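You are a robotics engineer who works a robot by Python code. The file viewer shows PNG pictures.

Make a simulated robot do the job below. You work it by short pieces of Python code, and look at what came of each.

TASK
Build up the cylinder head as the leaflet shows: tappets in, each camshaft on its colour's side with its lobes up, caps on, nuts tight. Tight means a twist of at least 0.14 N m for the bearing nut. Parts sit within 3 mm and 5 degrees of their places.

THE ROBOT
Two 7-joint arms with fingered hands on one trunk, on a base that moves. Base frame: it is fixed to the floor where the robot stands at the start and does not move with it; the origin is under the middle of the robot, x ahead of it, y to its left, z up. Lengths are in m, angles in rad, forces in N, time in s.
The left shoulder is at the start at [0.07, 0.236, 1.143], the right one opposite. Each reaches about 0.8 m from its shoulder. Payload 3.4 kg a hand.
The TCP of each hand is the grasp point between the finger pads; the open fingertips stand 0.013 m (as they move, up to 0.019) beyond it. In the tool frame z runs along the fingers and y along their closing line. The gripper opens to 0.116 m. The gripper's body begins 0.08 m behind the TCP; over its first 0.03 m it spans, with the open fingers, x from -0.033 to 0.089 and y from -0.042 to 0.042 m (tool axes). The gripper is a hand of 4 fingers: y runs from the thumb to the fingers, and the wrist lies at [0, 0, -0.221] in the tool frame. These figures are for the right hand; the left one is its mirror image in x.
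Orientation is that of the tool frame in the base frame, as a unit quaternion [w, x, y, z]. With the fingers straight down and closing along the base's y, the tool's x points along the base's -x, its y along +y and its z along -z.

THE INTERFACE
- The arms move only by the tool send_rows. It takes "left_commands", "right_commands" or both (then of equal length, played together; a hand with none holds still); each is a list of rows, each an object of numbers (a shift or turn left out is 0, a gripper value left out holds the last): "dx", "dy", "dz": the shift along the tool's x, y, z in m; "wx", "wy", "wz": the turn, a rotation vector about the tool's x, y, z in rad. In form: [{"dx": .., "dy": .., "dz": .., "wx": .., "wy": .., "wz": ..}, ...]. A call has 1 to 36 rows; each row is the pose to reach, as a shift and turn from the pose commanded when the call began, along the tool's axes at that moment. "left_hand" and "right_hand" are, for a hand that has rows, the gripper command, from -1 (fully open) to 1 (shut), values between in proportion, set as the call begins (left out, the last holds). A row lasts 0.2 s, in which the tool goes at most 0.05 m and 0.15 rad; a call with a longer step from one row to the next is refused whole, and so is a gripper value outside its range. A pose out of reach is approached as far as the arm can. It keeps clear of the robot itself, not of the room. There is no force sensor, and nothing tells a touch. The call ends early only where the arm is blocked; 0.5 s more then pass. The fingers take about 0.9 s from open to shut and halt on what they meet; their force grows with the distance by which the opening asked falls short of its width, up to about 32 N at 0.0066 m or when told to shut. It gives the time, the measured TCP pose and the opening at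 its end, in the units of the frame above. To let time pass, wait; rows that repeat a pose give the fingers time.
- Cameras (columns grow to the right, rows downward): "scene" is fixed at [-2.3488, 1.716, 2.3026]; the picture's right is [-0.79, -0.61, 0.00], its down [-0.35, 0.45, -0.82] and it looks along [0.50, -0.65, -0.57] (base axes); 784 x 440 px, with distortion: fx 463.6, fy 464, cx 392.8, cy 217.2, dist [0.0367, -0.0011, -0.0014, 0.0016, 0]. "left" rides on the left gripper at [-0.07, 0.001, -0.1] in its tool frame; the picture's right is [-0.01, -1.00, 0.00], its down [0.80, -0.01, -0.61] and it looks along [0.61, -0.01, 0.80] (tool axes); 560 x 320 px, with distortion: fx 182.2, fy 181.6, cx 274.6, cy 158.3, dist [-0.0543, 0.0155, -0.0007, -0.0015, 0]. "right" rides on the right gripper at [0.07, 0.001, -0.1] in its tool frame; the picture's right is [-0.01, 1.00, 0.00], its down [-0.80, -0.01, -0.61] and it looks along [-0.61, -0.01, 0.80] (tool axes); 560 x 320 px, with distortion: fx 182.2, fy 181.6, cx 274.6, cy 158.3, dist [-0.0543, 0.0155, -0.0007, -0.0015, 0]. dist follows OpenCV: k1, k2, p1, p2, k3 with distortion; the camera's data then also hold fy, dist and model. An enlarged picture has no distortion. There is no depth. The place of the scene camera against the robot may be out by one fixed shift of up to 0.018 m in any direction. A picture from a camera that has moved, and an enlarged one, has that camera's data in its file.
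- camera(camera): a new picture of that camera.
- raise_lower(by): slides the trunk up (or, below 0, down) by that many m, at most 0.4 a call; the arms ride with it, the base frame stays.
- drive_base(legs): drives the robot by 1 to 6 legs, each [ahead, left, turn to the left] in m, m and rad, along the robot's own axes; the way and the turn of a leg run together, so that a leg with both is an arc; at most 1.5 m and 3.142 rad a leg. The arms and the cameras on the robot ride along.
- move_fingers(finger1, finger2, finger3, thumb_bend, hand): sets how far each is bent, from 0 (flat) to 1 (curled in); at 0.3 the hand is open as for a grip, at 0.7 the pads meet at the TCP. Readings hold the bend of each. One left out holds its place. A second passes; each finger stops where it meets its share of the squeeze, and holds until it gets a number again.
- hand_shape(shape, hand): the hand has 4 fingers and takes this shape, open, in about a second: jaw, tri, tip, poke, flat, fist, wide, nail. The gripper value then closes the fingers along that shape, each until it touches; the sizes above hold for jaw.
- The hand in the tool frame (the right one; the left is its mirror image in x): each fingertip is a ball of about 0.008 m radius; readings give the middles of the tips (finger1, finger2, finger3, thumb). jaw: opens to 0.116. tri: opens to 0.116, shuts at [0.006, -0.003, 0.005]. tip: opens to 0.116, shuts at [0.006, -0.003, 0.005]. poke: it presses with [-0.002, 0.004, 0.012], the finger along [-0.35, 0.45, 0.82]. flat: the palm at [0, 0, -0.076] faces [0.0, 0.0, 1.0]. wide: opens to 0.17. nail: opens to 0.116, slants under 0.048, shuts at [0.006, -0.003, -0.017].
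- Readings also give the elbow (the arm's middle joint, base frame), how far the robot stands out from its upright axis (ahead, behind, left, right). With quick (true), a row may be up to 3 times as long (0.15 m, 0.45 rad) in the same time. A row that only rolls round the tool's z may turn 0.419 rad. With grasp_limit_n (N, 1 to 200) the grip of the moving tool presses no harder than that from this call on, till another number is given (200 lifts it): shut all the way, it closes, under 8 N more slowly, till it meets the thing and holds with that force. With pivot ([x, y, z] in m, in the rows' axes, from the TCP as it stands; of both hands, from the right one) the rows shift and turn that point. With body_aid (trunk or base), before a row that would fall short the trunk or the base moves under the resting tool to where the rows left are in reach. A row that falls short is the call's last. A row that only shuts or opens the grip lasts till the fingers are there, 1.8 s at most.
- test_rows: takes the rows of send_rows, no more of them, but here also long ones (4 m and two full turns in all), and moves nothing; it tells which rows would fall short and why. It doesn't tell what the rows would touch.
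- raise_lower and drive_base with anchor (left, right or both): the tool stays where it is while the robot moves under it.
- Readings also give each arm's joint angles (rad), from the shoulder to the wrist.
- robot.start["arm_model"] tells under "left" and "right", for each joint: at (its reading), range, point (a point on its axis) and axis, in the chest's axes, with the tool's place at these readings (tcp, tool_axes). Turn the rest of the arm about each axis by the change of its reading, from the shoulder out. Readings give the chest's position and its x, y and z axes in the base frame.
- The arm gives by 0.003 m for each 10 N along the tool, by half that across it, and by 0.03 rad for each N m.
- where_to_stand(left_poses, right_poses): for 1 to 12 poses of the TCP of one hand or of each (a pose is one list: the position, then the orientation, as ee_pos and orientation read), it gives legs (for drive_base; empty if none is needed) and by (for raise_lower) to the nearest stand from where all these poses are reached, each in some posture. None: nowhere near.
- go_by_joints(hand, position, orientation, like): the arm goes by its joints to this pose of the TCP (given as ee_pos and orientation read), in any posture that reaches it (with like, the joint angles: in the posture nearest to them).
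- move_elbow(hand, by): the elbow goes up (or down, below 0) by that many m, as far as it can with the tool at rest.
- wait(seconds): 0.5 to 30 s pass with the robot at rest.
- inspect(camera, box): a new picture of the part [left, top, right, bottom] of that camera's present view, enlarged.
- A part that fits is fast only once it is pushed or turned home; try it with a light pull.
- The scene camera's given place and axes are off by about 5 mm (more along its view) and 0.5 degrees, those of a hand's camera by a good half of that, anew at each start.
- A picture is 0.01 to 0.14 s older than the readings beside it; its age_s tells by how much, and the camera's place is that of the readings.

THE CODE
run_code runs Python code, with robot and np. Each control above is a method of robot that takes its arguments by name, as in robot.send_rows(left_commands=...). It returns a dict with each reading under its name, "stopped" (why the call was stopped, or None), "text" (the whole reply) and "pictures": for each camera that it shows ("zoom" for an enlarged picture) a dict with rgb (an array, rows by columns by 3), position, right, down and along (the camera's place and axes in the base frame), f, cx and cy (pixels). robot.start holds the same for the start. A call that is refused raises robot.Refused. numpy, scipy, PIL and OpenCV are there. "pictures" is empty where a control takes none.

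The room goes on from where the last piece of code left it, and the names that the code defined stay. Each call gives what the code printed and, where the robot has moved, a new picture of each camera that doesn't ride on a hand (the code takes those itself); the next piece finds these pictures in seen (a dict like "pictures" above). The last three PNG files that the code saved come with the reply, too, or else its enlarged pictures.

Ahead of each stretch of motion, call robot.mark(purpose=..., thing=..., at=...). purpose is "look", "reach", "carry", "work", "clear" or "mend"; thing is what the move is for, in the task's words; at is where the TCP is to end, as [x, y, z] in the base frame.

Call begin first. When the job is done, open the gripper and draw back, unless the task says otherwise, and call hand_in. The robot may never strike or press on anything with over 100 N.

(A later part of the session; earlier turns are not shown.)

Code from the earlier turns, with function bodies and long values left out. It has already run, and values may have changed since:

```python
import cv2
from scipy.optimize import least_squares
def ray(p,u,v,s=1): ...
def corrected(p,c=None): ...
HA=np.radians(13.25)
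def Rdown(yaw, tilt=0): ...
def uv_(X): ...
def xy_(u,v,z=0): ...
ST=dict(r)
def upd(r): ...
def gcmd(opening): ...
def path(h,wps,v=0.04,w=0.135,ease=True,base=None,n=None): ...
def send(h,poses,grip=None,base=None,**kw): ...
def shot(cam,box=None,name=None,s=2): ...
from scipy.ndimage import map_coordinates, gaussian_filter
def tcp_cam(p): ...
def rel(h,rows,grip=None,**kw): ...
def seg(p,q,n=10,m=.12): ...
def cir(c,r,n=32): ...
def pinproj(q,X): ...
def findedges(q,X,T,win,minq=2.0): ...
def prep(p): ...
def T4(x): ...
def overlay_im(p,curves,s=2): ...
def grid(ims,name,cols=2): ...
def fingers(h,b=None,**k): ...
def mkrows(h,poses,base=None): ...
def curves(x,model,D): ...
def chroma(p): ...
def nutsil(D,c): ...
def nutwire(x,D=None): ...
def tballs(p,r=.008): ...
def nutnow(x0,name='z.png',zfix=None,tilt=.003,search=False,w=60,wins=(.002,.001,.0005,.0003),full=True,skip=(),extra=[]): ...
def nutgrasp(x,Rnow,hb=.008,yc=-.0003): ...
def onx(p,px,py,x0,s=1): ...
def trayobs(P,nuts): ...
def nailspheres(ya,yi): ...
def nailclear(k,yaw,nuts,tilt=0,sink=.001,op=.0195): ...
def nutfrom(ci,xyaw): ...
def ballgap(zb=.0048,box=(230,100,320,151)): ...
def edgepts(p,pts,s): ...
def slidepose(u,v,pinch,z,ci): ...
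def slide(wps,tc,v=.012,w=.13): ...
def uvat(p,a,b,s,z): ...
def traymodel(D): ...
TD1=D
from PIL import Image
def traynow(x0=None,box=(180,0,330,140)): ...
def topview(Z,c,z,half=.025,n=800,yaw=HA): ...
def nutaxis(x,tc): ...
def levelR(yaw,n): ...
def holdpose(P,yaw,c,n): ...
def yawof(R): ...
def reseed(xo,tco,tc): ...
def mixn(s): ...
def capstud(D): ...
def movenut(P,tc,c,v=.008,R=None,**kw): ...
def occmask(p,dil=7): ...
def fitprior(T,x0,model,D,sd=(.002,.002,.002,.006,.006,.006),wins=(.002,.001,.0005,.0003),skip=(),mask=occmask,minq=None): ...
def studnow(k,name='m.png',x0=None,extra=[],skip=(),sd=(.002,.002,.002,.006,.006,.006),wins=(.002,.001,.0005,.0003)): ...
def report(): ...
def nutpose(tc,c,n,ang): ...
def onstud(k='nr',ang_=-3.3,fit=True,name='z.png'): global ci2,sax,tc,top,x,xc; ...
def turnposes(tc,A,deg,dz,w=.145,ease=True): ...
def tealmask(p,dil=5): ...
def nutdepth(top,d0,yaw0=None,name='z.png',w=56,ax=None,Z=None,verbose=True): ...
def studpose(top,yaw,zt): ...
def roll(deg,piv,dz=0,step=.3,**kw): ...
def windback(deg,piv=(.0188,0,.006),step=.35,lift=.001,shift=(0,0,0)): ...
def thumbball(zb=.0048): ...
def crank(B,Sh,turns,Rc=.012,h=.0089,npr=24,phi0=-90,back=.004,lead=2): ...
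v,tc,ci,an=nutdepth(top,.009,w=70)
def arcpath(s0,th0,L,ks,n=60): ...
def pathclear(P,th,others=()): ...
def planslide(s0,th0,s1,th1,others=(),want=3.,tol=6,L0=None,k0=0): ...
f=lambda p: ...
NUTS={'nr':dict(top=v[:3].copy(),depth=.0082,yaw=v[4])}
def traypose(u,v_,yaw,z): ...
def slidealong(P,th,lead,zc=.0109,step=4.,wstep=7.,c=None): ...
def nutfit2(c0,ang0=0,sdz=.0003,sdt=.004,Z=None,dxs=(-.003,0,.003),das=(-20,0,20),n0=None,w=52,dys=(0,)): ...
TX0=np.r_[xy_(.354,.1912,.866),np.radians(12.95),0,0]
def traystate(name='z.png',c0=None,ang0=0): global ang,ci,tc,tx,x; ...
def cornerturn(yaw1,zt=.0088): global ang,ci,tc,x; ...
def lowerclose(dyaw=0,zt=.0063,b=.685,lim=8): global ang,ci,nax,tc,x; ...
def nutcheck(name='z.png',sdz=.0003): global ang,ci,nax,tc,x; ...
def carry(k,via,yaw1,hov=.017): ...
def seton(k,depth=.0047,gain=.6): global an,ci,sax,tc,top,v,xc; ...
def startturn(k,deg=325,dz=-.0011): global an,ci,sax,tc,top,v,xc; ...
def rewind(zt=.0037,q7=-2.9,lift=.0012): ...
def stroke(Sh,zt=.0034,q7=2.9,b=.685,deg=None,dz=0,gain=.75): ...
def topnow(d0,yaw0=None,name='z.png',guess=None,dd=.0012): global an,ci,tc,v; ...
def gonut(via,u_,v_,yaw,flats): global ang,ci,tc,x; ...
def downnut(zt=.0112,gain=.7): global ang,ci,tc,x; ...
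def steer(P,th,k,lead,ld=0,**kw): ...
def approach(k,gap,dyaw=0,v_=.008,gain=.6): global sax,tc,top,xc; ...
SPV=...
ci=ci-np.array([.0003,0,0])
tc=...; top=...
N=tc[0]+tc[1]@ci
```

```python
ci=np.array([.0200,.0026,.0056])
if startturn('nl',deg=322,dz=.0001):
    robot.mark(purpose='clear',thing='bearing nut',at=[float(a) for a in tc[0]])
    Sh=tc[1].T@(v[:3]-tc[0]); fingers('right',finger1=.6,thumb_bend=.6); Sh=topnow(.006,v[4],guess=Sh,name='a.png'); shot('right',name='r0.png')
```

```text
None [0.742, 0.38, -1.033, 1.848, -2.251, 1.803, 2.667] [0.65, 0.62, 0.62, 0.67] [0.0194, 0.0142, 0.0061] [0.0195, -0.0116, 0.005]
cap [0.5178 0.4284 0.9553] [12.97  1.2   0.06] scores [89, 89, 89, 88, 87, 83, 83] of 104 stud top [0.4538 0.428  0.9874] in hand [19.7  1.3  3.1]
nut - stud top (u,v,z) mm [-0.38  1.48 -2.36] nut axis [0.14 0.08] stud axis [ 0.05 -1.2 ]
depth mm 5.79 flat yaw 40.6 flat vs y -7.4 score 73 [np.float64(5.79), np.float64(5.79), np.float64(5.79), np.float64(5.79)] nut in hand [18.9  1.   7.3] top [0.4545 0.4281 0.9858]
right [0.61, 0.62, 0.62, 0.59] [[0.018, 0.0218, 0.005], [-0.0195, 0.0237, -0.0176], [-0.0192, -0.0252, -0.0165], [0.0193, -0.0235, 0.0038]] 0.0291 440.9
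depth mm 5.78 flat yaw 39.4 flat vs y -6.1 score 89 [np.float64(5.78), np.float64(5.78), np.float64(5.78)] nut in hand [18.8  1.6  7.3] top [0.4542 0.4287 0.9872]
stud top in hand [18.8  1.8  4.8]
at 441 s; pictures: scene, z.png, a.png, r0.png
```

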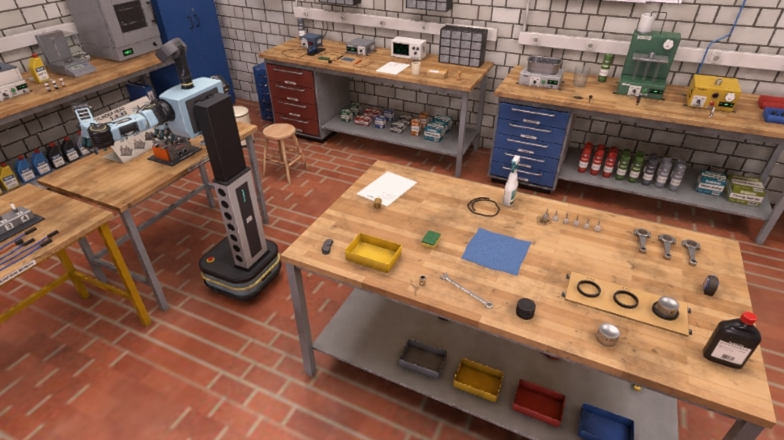

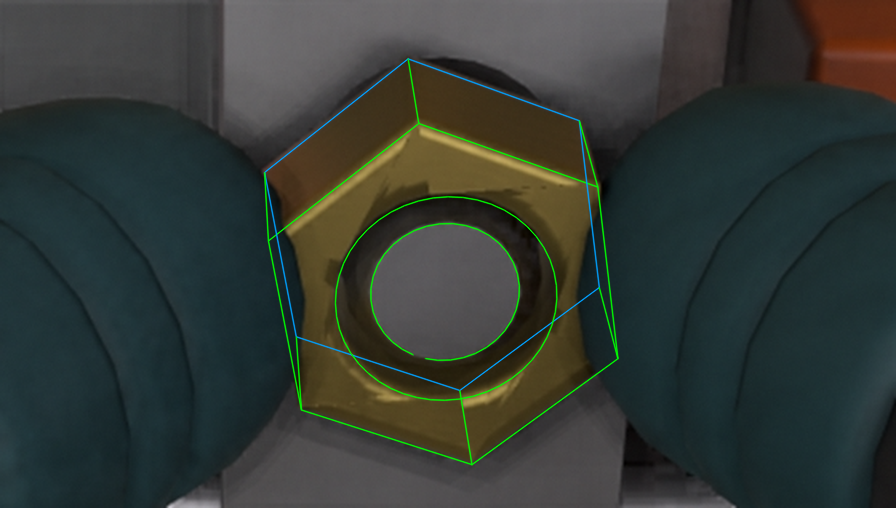

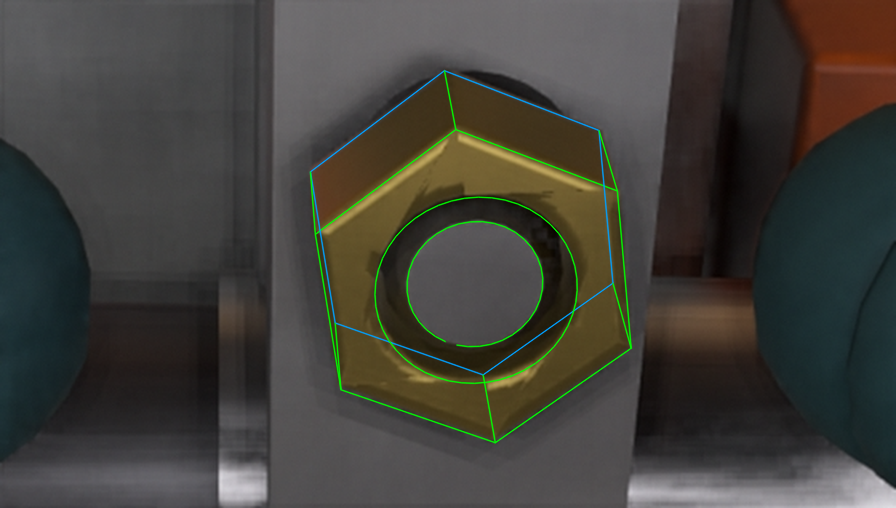

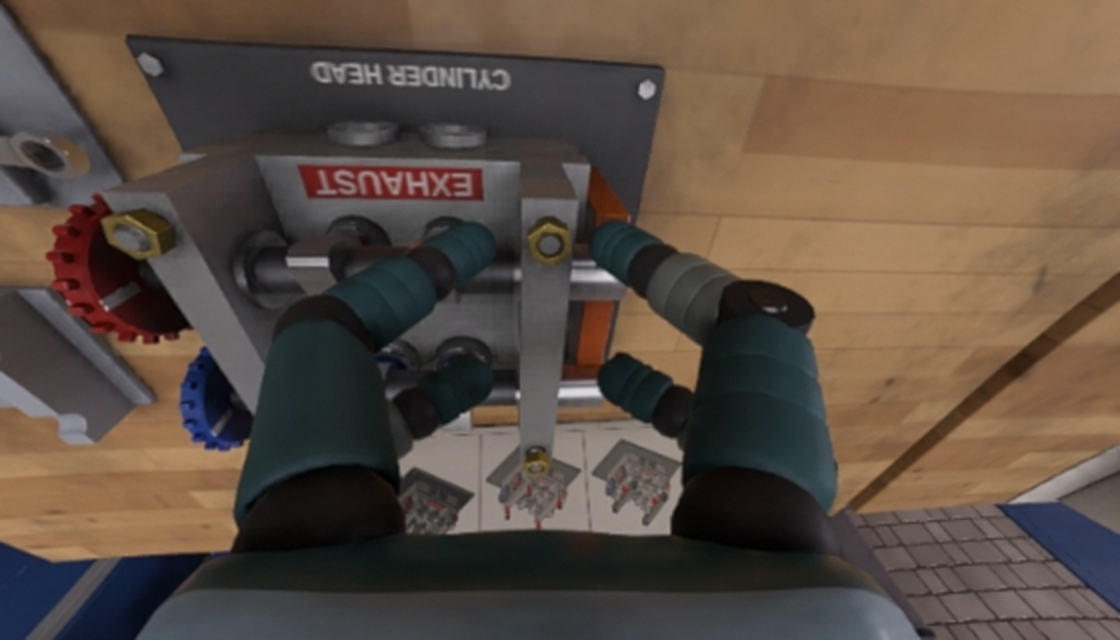

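```python
NUTS['nl']=dict(top=v[:3].copy(),depth=.00578,yaw=v[4])
print(len(SPV),[np.round(uv_(p['position']),3).tolist() for p in SPV])
grid([p['rgb'] for p in (SPV[0],SPV[2],SPV[5],SPV[6])],'s.png')
grid([p['rgb'] for p in (SPV[7],SPV[8],SPV[9],SPV[10])],'s2.png')
```

```text
12 [[0.366, 0.01, 0.998], [0.366, 0.01, 0.998], [0.369, 0.009, 0.98], [0.463, 0.053, 1.0], [0.463, 0.053, 1.0], [0.463, 0.053, 1.0], [0.463, 0.053, 1.0], [0.463, 0.053, 1.0], [0.463, 0.053, 1.0], [0.465, 0.053, 0.979], [0.465, 0.053, 0.979], [0.465, 0.053, 0.979]]
at 441 s; pictures: s.png, s2.png
```

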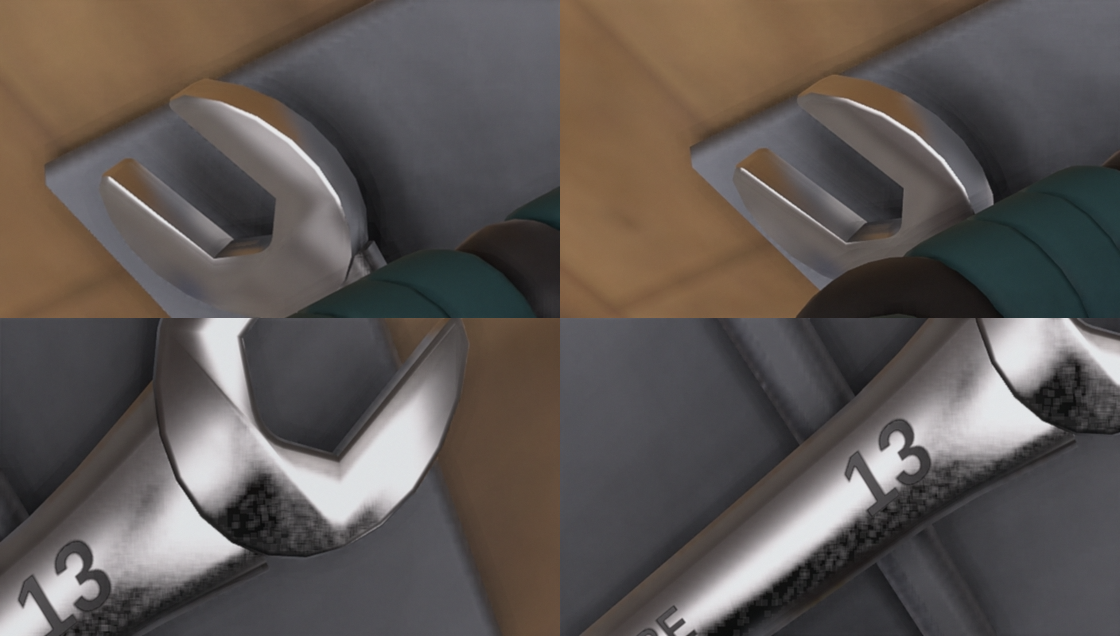

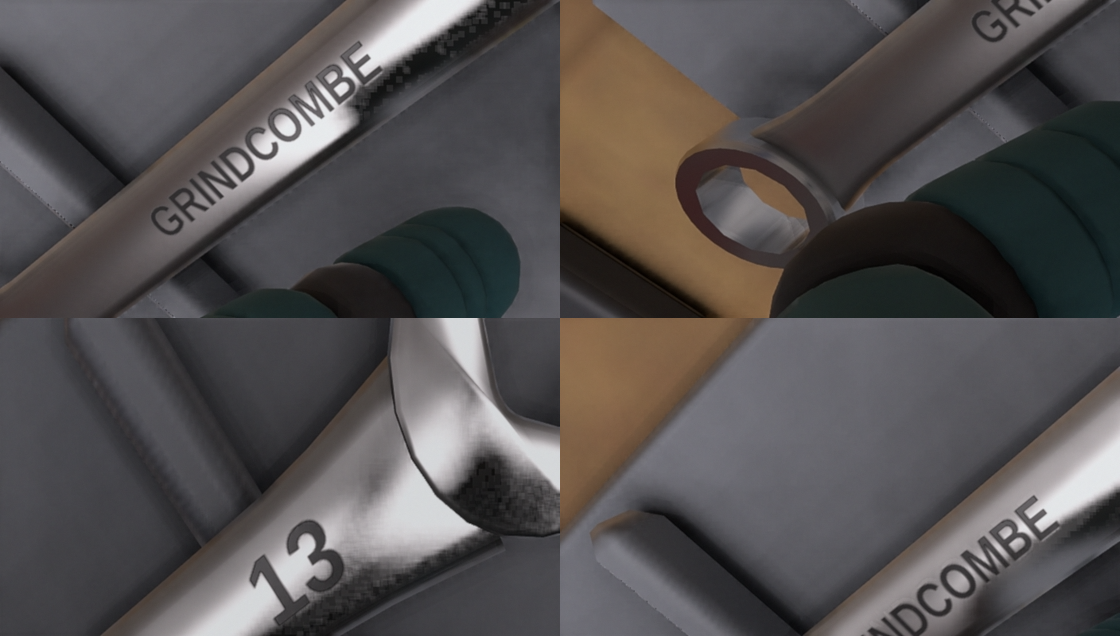

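```python
def tri2(obs):
    A=np.zeros((3,3)); b=np.zeros(3); Ls=[]
    for p,(a,c) in obs:
        o,d=ray(corrected(p),a,c); d=d/np.linalg.norm(d); M=np.eye(3)-np.outer(d,d); A+=M; b+=M@o; Ls.append((o,M))
    X=np.linalg.solve(A,b); return X,[round(float(np.linalg.norm(M@(X-o))*1000),2) for o,M in Ls]
for nm,obs in (('far throat corner top',[(SPV[0],(214,257.5)),(SPV[2],(847-560,242)),(SPV[5],(242,334-318))]),('near throat corner top',[(SPV[0],(276,198)),(SPV[2],(904-560,187)),(SPV[5],(338,458-318))]),('far corner bottom',[(SPV[0],(233,241)),(SPV[2],(867-560,222))]),('near tip top',[(SPV[0],(171,104)),(SPV[2],(798-560,101)),(SPV[5],(453,322-318))])):
    X,e=tri2(obs); print(nm,np.round(uv_(X),4),e)
im=topview(SPV[4],xy_(.458,.105,0),.8845,half=.095,n=1330); Image.fromarray(np.rot90(im[400:930],0)).save('t.png')
grid([topview(p,xy_(.459,.03,0),.8855,half=.022,n=616) for p in (SPV[0],SPV[5])],'t2.png')
```

```text
far throat corner top [0.4634 0.037  0.8807] [0.46, 0.52, 0.95]
near throat corner top [0.4498 0.0335 0.8814] [0.49, 0.66, 1.13]
far corner bottom [0.463  0.0365 0.8764] [0.09, 0.09]
near tip top [0.453  0.0198 0.8811] [0.62, 0.76, 1.31]
at 441 s; pictures: t.png, t2.png
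```

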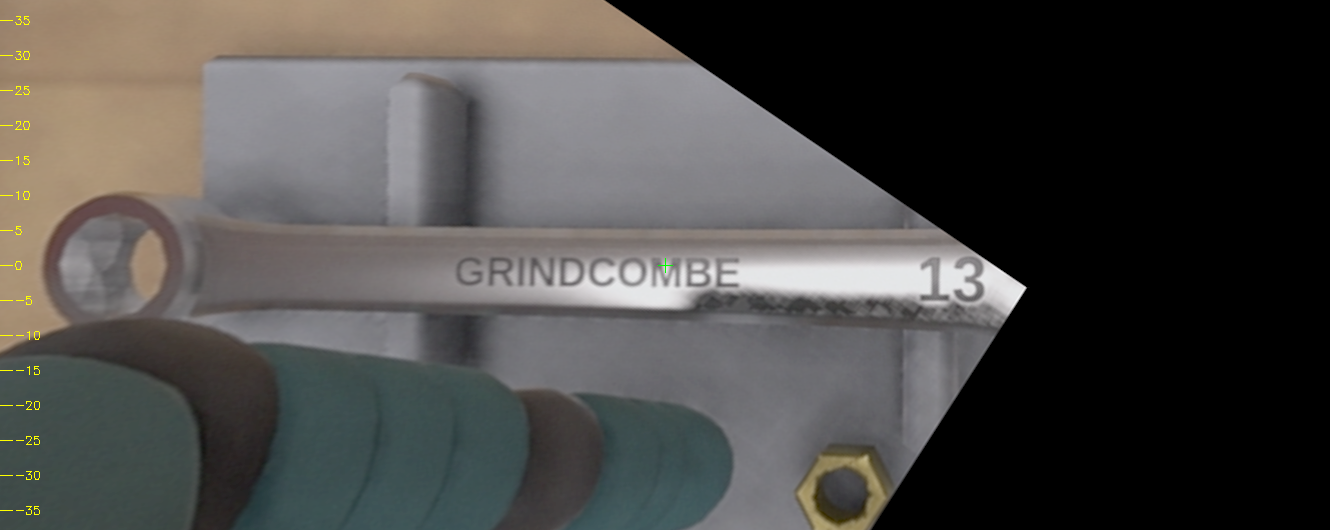

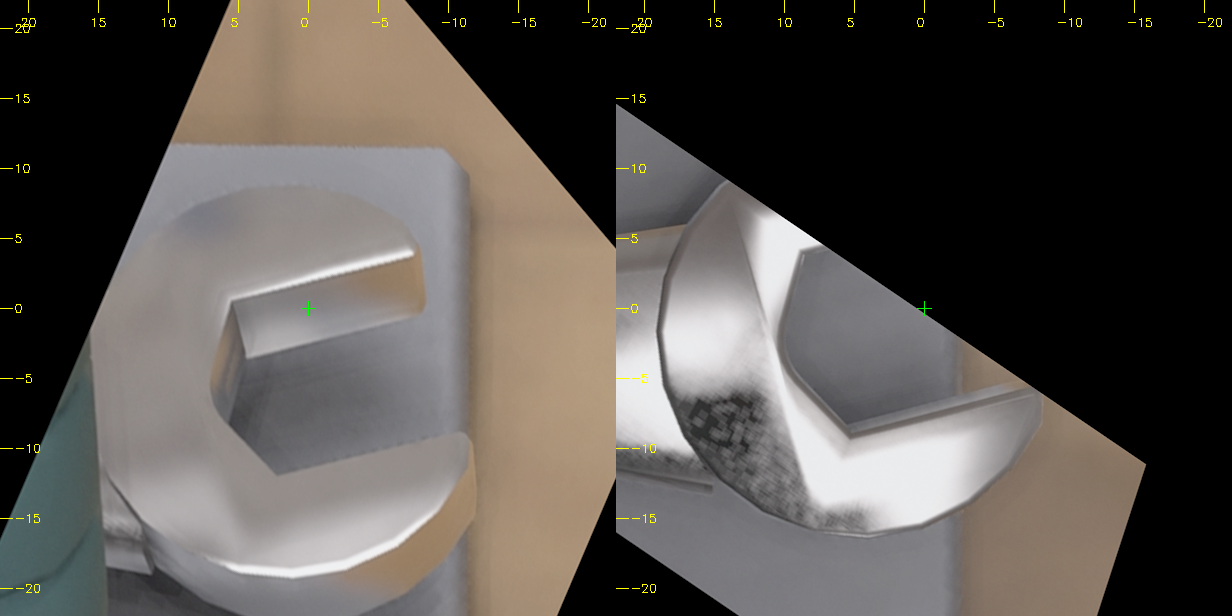

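```python
tc=tcp_cam(shot('right'))
up1=(tc[0]+xy_(-.004,-.004,.032),levelR(yawof(tc[1])+.12,np.array([0,0,-1.])))
robot.mark(purpose='clear',thing='bearing nut',at=[float(a) for a in up1[0]])
send('right',path('right',[up1],v=.016,base=tc),base=tc,grasp_limit_n=200)
upd(robot.hand_shape(shape='jaw',hand='right')); print(ST['right_fingertips'])
LF=[shot('right',b) for b in((190,190,350,281),)]
tc=tcp_cam(shot('right')); y0=np.degrees(yawof(tc[1])-HA); print(y0)
pts=[(.452,.33,1.035),(.455,.22,1.02),(.457,.13,.965),(.457,.106,.925)]; ss=[.27,.58,.88,1]
wps=[(xy_(*p),Rdown(HA+np.radians(y0+(270-y0)*s))) for p,s in zip(pts,ss)]
ps=path('right',wps,v=.04,w=.26,base=tc); t=robot.test_rows(right_commands=mkrows('right',ps,tc))['text']; print(len(ps),t[:200])
if t.startswith('every'):
    robot.mark(purpose='reach',thing='spanner',at=[float(a) for a in wps[-1][0]])
    send('right',ps,base=tc,grip=gcmd(.034),quick=True); print(ST['stopped'],ST['right_joint angles'],ST['right_fingertips'],ST['right_elbow'])
    shot('right',name='r0.png')
```

```text
[[0.0185, 0.0652, 0.0055], [-0.0188, 0.0654, 0.0041], [-0.0194, -0.0646, 0.0053], [0.019, -0.0648, 0.005]]
9.696901884646769
19 every row is in reach
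right fingertips at the last pose, as now bent (base frame): [[0.479, 0.241, 0.922], [0.488, 0.204, 0.923], [0.361, 0.173, 0.922], [0.352, 0.21, 0.921]]
None [0.902, 1.347, -1.398, 1.911, -1.883, 1.176, -2.527] [[0.0187, 0.0251, 0.0053], [-0.0193, 0.0244, 0.0051], [-0.0192, -0.0245, 0.0053], [0.0191, -0.0255, 0.0037]] [0.2128, 0.0169, 1.2772]
at 448 s; pictures: scene, r0.png
```

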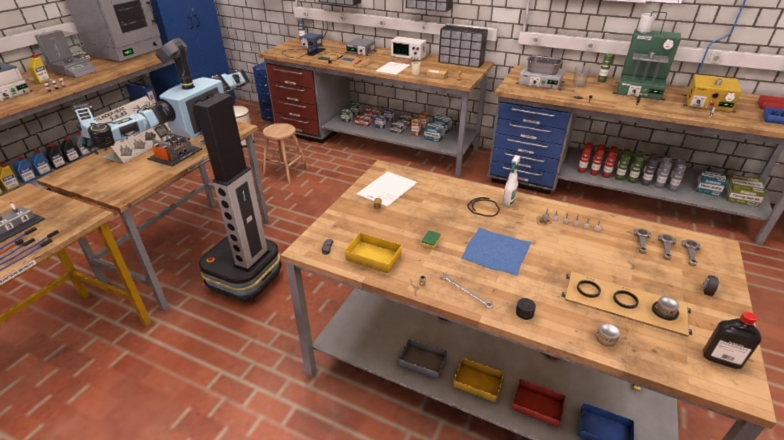

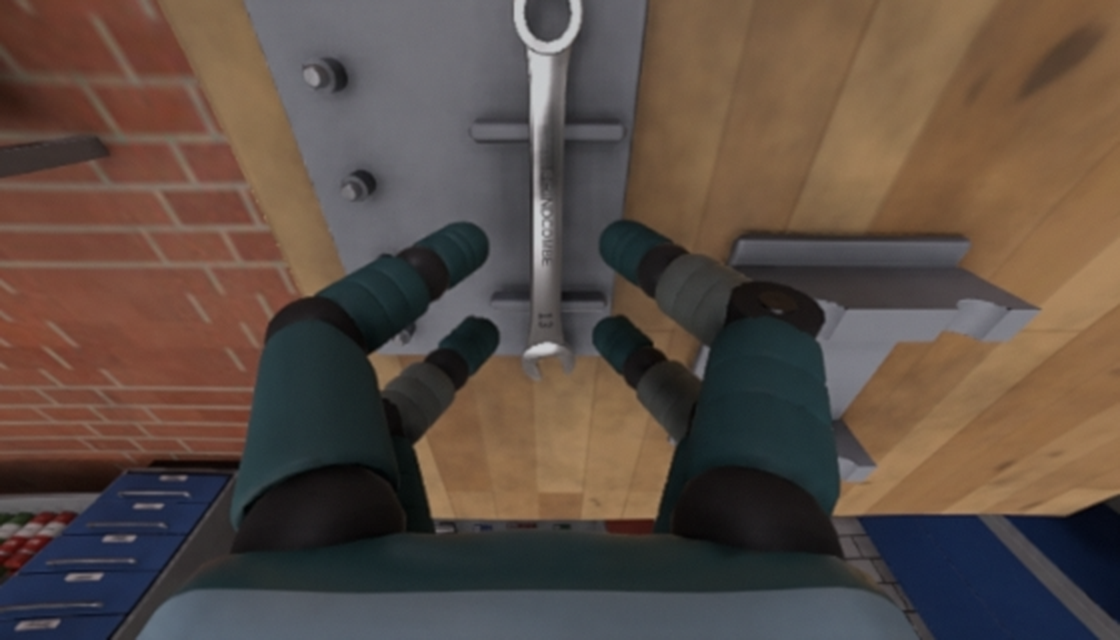

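```python
HV=[shot('right',b) for b in((228,150,322,204),(225,0,325,57),(215,45,335,113),(215,100,335,168))]
SPD=dict(g=.00675,c=.0038,tip=.0088,t=.0025,th=.0032,R=.0143,oc=.0005,L=.153,ro=.0102,rt=.004,w1=.0056,w2=.0064,ang=np.radians(15))
def jawaxes(D): m=np.array([-np.cos(D['ang']),-np.sin(D['ang']),0]); return m,np.array([-m[1],m[0],0])
def spanmodel(D):
    M={}; m,n=jawaxes(D); Z=np.array([0,0,1.])
    for s in (1,-1):
        for nm,z in (('T',D['t']),('B',-D['t'])):
            M['jaw%s%d'%(nm,s)]=seg(-D['c']*m+s*D['g']*n+z*Z,D['tip']*m+s*D['g']*n+z*Z,12,.08)
            M['thr%s%d'%(nm,s)]=seg(-D['c']*m+s*D['g']*n+z*Z,-(D['c']+D['th'])*m+s*(D['g']-D['th']*1.73)*n+z*Z,6,.15)
            a=s*np.radians(np.linspace(48,135,16)); M['out%s%d'%(nm,s)]=(-D['oc']*m+D['R']*(np.outer(np.cos(a),m)+np.outer(np.sin(a),n))+z*Z,-np.outer(np.sin(a),m)+np.outer(np.cos(a),n))
        M['hand%d'%s]=seg((.04,s*D['w2'],0),(.125,s*D['w1'],0),30,.02)
    M['ring']=cir((D['L'],0,D['rt']),D['ro'],30)
    return M
xs0=np.r_[xy_(.4577,.0316,.879),HA+np.radians(90.3)]
grid([overlay_im(p,curves(xs0,spanmodel,SPD),1.3) for p in HV+[SPV[0],SPV[5]]],'s.png')
```

```text
at 448 s; pictures: s.png
```

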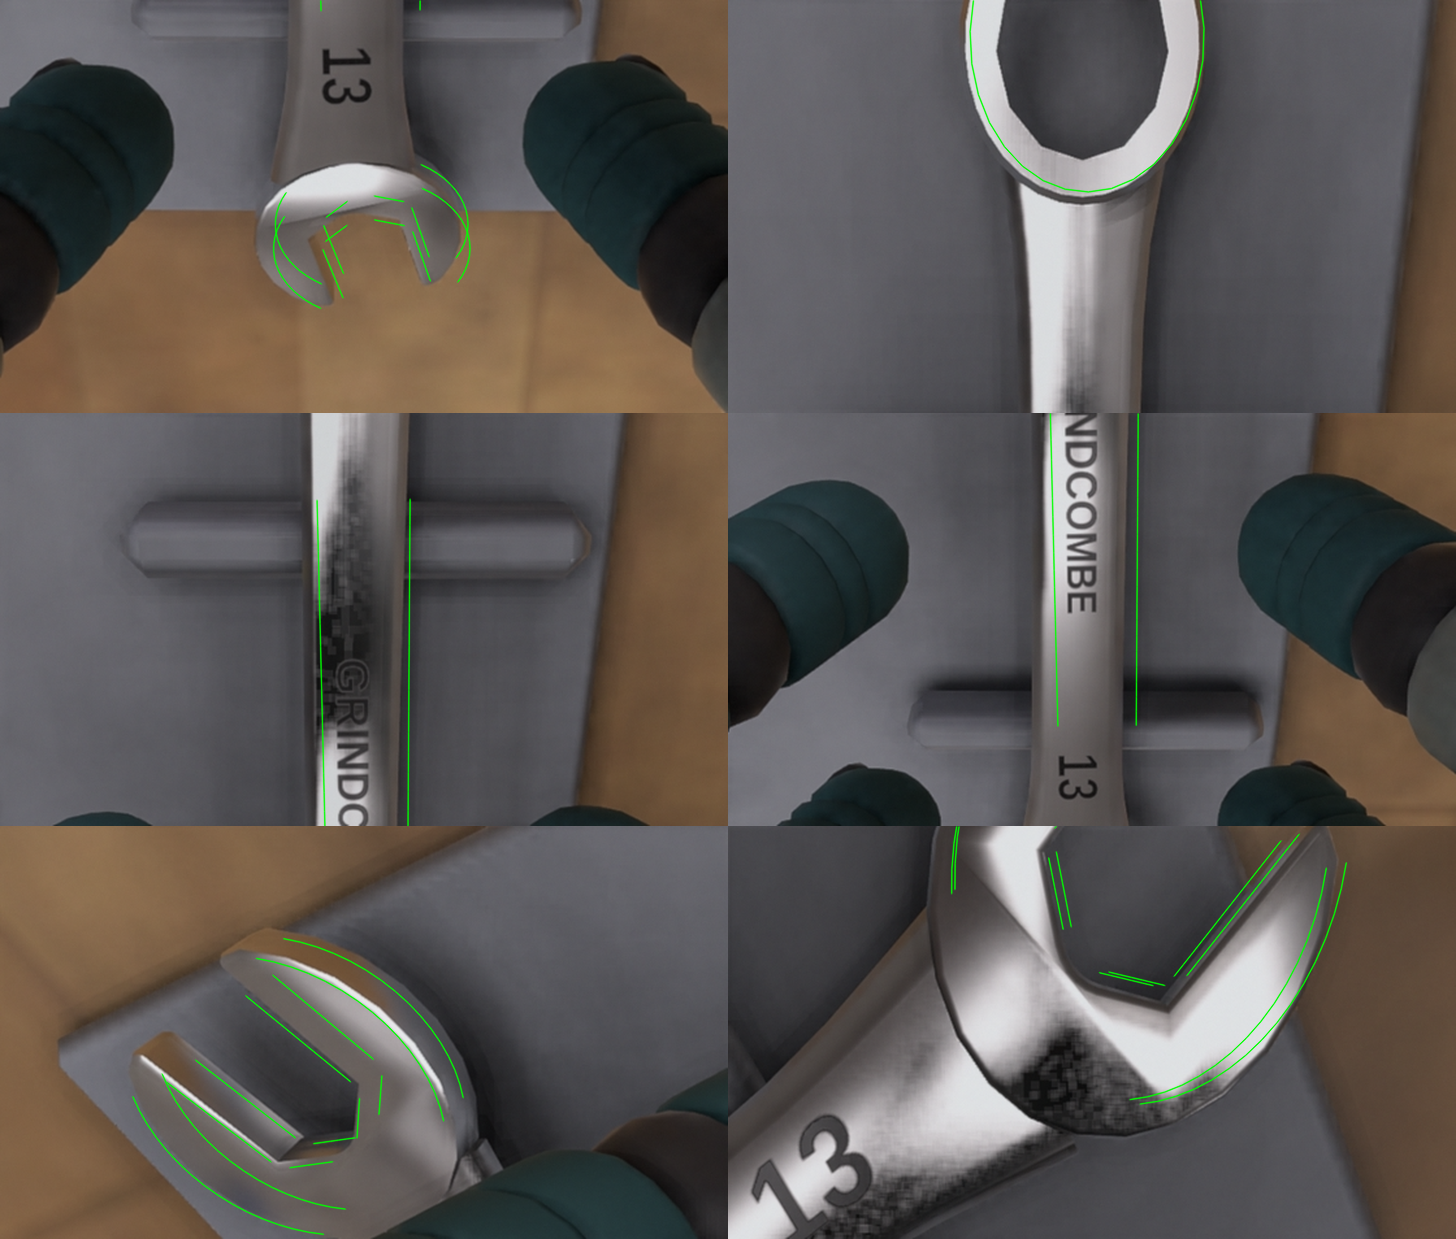

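```python
HV+=[shot('right',b) for b in((120,10,230,73),(130,65,240,128),(170,140,330,231))]
def anchor(T,nm):
    res=[]
    for d in ((0,0,0),(.002,0,0),(-.002,0,0),(0,.002,0),(0,-.002,0)):
        try: res.append(fitprior(T,np.r_[TX0[:3]+d,TX0[3:]],traymodel,TD1,sd=(.003,.003,.003,.004,.004,.004),minq=1.2,mask=tealmask))
        except Exception as e: pass
    res.sort(key=lambda r:-r[1]); print(nm,np.round(uv_(res[0][0][:3]),4),np.round(np.degrees(res[0][0][3:]),2),[round(r[1]) for r in res],res[0][2]); return res[0][0]
tA=anchor(HV[4:],'A'); tB=anchor([SPV[3],SPV[4],SPV[5],SPV[8]],'B'); tC=anchor([SPV[0],SPV[1]],'C')
grid([overlay_im(p,curves(t_,traymodel,TD1),1.3) for p,t_ in ((HV[4],tA),(HV[6],tA),(SPV[3],tB),(SPV[4],tB))],'s.png')
grid([np.array(Image.fromarray(p['rgb']).resize((840,477),Image.LANCZOS)) for p in (HV[0],HV[3],SPV[6],SPV[7])],'s2.png')
```

```text
A [0.3531 0.1926 0.8657] [12.73  0.05  0.33] [165, 165, 165, 63, 40] 180
B [0.3542 0.1915 0.8665] [12.96 -0.08  0.09] [90, 90, 89, 88, 46] 96
C [0.3559 0.1888 0.8658] [12.91  0.    0.  ] [21, 19, 17, 1] 26
at 448 s; pictures: s.png, s2.png
```

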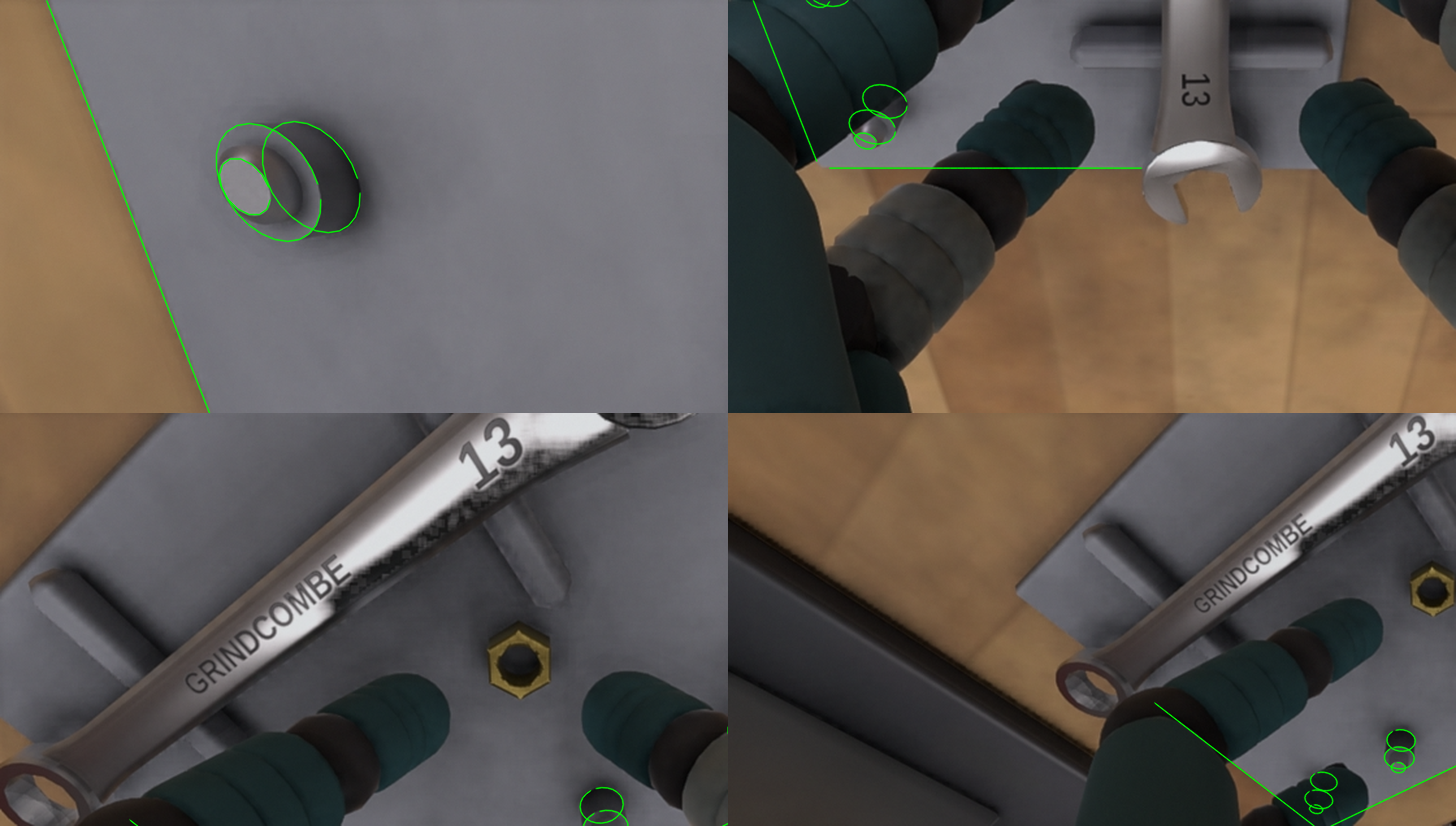

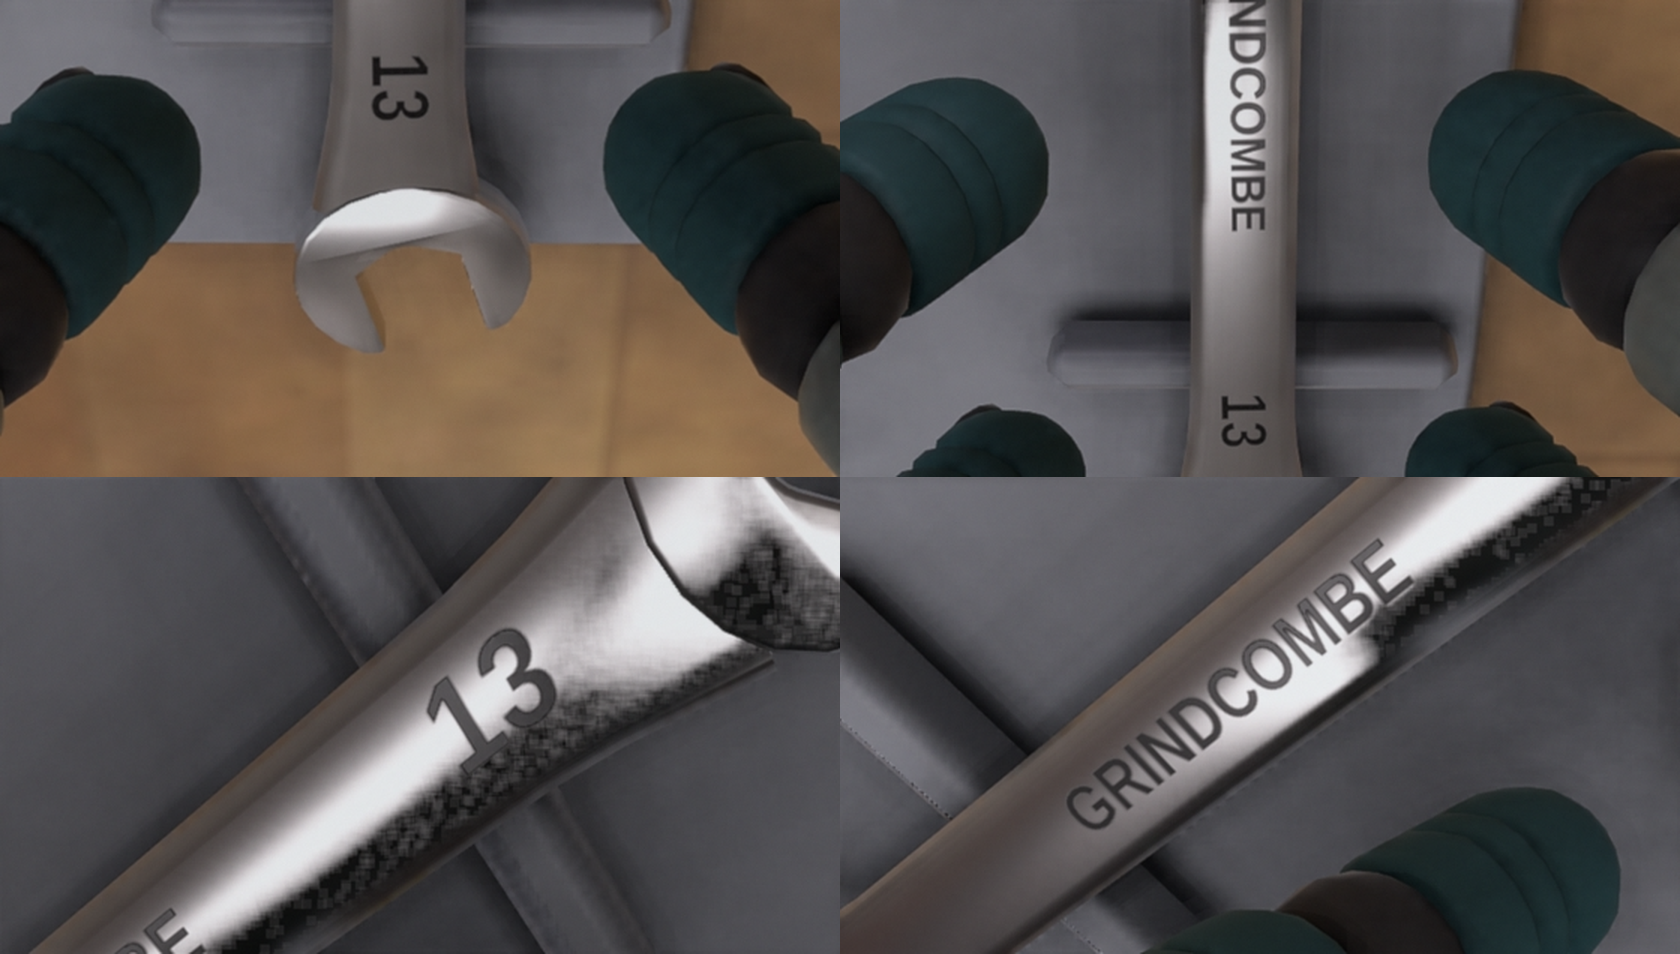

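```python
def rect(p,t_,h,c,half=(.008,.012),res=.0001):
    R,t=T4(t_); a=np.arange(-half[0],half[0],res); b=np.arange(-half[1],half[1],res); Bm,Am=np.meshgrid(-b,-a)
    P=np.stack([c[0]+Am,c[1]+Bm,np.full_like(Am,h)],-1).reshape(-1,3)@R.T+t; uv=pinproj(corrected(p),P)[0].reshape(*Am.shape,2).astype('f4')
    return cv2.remap(p['rgb'],uv[...,0],uv[...,1],cv2.INTER_CUBIC)
def hp(im): g=np.log(im.astype('f4').mean(2)+10); return gaussian_filter(g,1.5)-gaussian_filter(g,10)
for nm,pa,pb,c in (('13',HV[0],SPV[6],(.104,-.127)),('MBE',HV[3],SPV[7],(.104,-.090)),('GRI',HV[2],SPV[7],(.104,-.066))):
    out=[]
    for h in np.arange(.012,.021,.00025):
        a=hp(rect(pa,tA,h,c,(.0035,.007))); b=hp(rect(pb,tB,h,c,(.0055,.007))); r=cv2.matchTemplate(b,a,cv2.TM_CCOEFF_NORMED); out.append((float(r.max()),round(h*1000,2),(int(r.argmax())-20)/10))
    print(nm,sorted(out)[-2:])
def trit(obs):
    A=np.zeros((3,3)); b=np.zeros(3); Ls=[]
    for p,t_,(a,c) in obs:
        R,t=T4(t_); o,d=ray(corrected(p),a,c); o=R.T@(o-t); d=R.T@d/np.linalg.norm(d); M=np.eye(3)-np.outer(d,d); A+=M; b+=M@o; Ls.append((o,M))
    X=np.linalg.solve(A,b); return np.round(X*1000,2),[round(float(np.linalg.norm(M@(X-o))*1000),2) for o,M in Ls]
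print('near corner',trit([(HV[0],tA,(356/1.5,276/1.5)),(SPV[5],tB,(338,140))])); print('far corner',trit([(HV[0],tA,(461/1.5,254/1.5)),(SPV[5],tB,(240,16))]))
Image.fromarray(np.vstack([rect(p,t_,.0165,(.104,-.16),(.018,.024),.00006) for p,t_ in ((HV[0],tA),(SPV[5],tB))])).save('t.png')
```

```text
13 [(0.814300537109375, np.float64(16.5), 0.2), (0.8733757734298706, np.float64(16.75), 0.2)]
MBE [(0.8295143842697144, np.float64(16.5), 0.0), (0.8818373084068298, np.float64(16.25), 0.0)]
GRI [(0.6852217316627502, np.float64(16.0), 0.1), (0.8848166465759277, np.float64(16.25), 0.0)]
near corner (array([  96.6 , -156.03,   17.68]), [0.26, 0.26])
far corner (array([ 109.78, -152.59,   17.27]), [0.08, 0.08])
at 448 s; pictures: t.png
```

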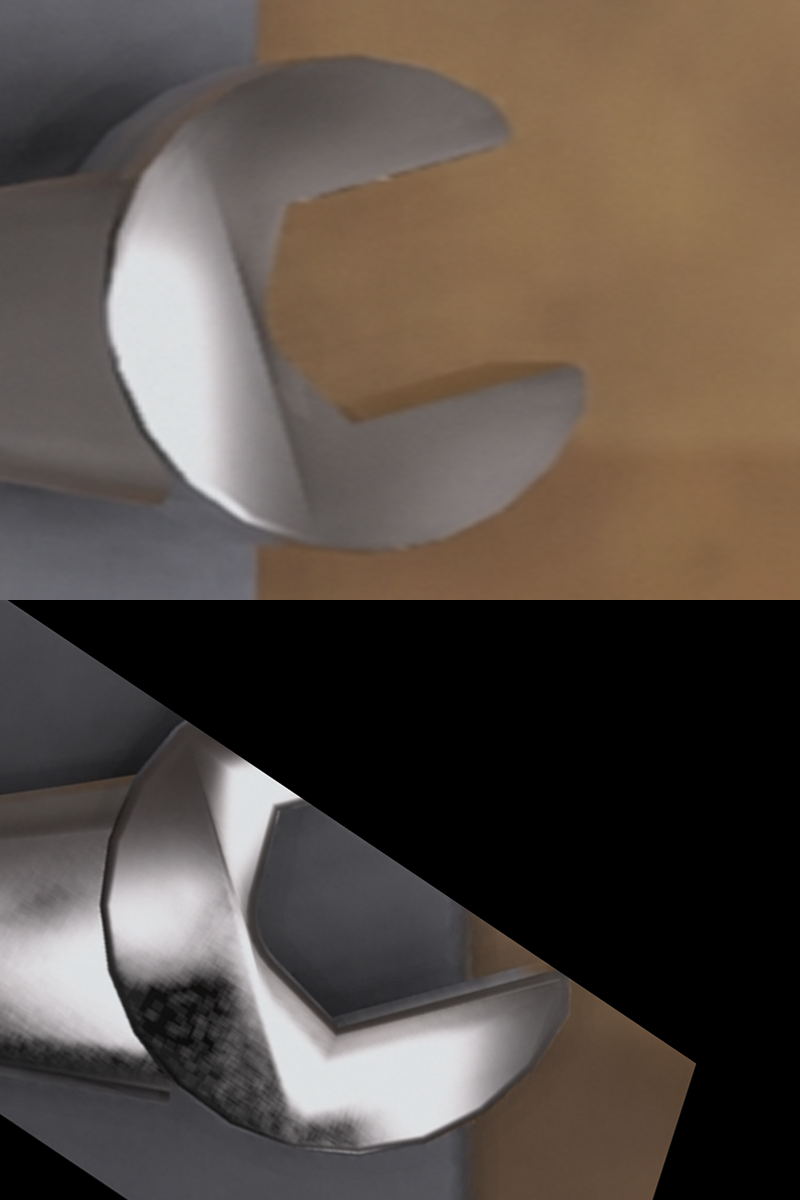

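```python
SPD=dict(g=.0068,c=.0039,tip=.009,t=.0027,th=.003,R=.0146,oc=.0018,L=.153,ro=.0103,rt=.004,w1=.006,w2=.007,ang=np.radians(15),yo=.0024)
def spanmodel(D):
    M={}; m,n=jawaxes(D); Z=np.array([0,0,1.])
    for s in (1,-1):
        for nm,z in (('T',D['t']),('B',-D['t'])):
            M['jaw%s%d'%(nm,s)]=seg(-D['c']*m+s*D['g']*n+z*Z,D['tip']*m+s*D['g']*n+z*Z,14,.08)
            M['thr%s%d'%(nm,s)]=seg(-D['c']*m+s*D['g']*n+z*Z,-(D['c']+D['th'])*m+s*(D['g']-D['th']*1.73)*n+z*Z,7,.15)
            a=s*np.radians(np.linspace(42,175 if nm=='T' else 135,24)); M['out%s%d'%(nm,s)]=(-D['oc']*m+D['R']*(np.outer(np.cos(a),m)+np.outer(np.sin(a),n))+z*Z,-np.outer(np.sin(a),m)+np.outer(np.cos(a),n))
        M['hand%d'%s]=seg((.04,D['yo']+s*D['w2'],0),(.125,D['yo']+s*D['w1'],0),30,.02)
    M['ring']=cir((D['L'],D['yo'],D['rt']),D['ro'],30)
    return M
Rt,tt=T4(tA); xs0=np.r_[Rt@[.1042,-.1581,.0147]+tt,tA[3]+np.radians(90)]
def fitdims(T,x0,D0,free,sd,skip,wins=(.0012,.0007,.0004,.0003)):
    Q=[prep(p) for p in T]; Ms=[tealmask(p) for p in T]; D=dict(D0); keys=[k for k in spanmodel(D) if not any(k.startswith(s) for s in skip)]; x0=np.r_[x0,np.zeros(6-len(x0))]; z0=np.r_[x0,[D[k] for k in free]]; z=z0.copy(); sd=np.r_[sd,[.002 if k!='ang' else .03 for k in free]]
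    def pts(z): D2=dict(D); D2.update(zip(free,z[6:])); M=spanmodel(D2); R,t=T4(z[:6]); return np.vstack([M[k][0] for k in keys])@R.T+t,np.vstack([M[k][1] for k in keys])@R.T
    for win in wins:
        X,Tn=pts(z); E=[]
        for q,m in zip(Q,Ms):
            e=[a for a in findedges(q,X,Tn,win,minq=2.5) if not m[int(a[1][1]),int(a[1][0])]]
            if e: E.append((q,*[np.array([a[i] for a in e]) for i in range(3)]))
        f=lambda z: (lambda X: np.concatenate([((pinproj(q,X[i])[0]-uv)*n).sum(1)/.6 for q,i,uv,n in E]))(pts(z)[0]); c=max(1.5,win/.0003)
        def g(z): r=f(z); return np.r_[np.sign(r)*c*np.sqrt(np.log1p((r/c)**2)),(z-z0)/sd*2]
        z=least_squares(g,z,x_scale=sd).x
    D.update(zip(free,z[6:])); r=f(z); return z[:6],D,float(np.exp(-(r/2)**2).sum()),len(r)
xs,D1,sc,n=fitdims(HV[:4],xs0,SPD,('g','c','R','oc','L','ro','w1','w2','yo','ang'),(.002,.002,.00005,.02,.0005,.0005),('jawB','thrB','outB'))
print(np.round(Rt.T@(xs[:3]-tt)*1000,2),np.degrees(xs[3]-tA[3]),sc,n,{k:round(D1[k]*1000,2) for k in D1},np.degrees(D1['ang']))
grid([overlay_im(p,curves(xs,spanmodel,D1),1.5) for p in HV[:4]],'s.png')
```

```text
[ 104.37 -158.46   14.7 ] 89.94055289646252 102.75995800858917 124 {'g': np.float64(6.91), 'c': np.float64(4.22), 'tip': 9.0, 't': 2.7, 'th': 3.0, 'R': np.float64(14.83), 'oc': np.float64(1.74), 'L': np.float64(152.47), 'ro': np.float64(8.97), 'rt': 4.0, 'w1': np.float64(5.14), 'w2': np.float64(7.39), 'ang': np.float64(259.94), 'yo': np.float64(2.11)} 14.893263572960215
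at 448 s; pictures: s.png
```

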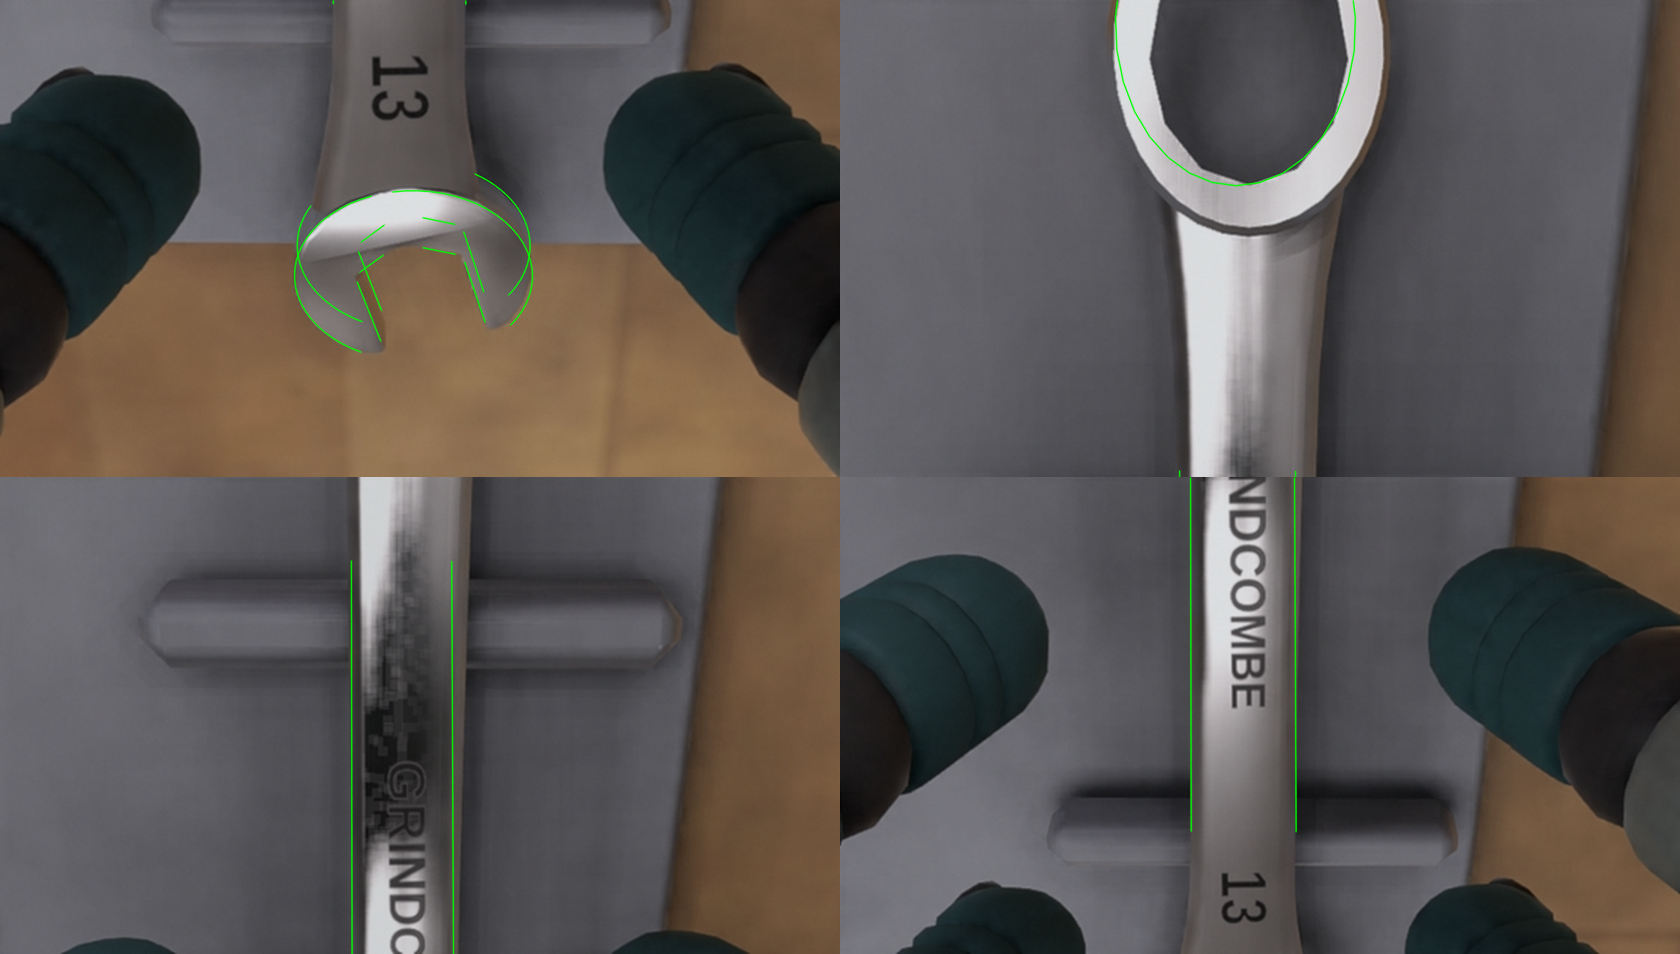

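```python
D0=dict(D1,w1=.0058,w2=.0072,L=.1505,ro=.0102,yo=.0023,ang=np.radians(15.5),g=.0068); x0=xs.copy(); x0[3]-=np.radians(.55)
xs,SPD,sc,n=fitdims(HV[:4],x0,D0,('g','c','R','oc','L','ro','w1','w2','yo','ang'),(.002,.002,.00005,.02,.0005,.0005),('jawB','thrB','outB'),wins=(.0006,.0004,.0003))
print(np.round(Rt.T@(xs[:3]-tt)*1000,2),np.degrees(xs[3]-tA[3]),sc,n,{k:round(float(SPD[k])*1000,2) for k in SPD},np.degrees(SPD['ang']))
SPAN_HOME=(Rt.T@(xs[:3]-tt),xs[3]-tA[3])
grid([overlay_im(p,curves(xs,spanmodel,SPD),1.5) for p in HV[:4]],'s.png')
tc=tcp_cam(shot('right')); Rs,ts=T4(xs); G=Rs@[.076,SPD['yo'],0]+ts; print('grasp point in hand',np.round(tc[1].T@(G-tc[0])*1000,1),'axes',np.round(np.degrees(tc[1].T@Rs[:,0]),2),np.round(np.degrees(tc[1].T@Rs[:,2]),2))
```

```text
[ 104.38 -158.47   14.7 ] 89.2767438379457 125.09872833074542 149 {'g': 6.91, 'c': 4.23, 'tip': 9.0, 't': 2.7, 'th': 3.0, 'R': 14.84, 'oc': 1.74, 'L': 150.4, 'ro': 10.17, 'rt': 4.0, 'w1': 6.01, 'w2': 7.2, 'ang': 270.57, 'yo': 2.72} 15.502767674673684
grasp point in hand [ 3.5  0.2 45.4] axes [57.28  1.38 -0.13] [ -0.13  -0.31 -57.29]
at 448 s; pictures: s.png
```

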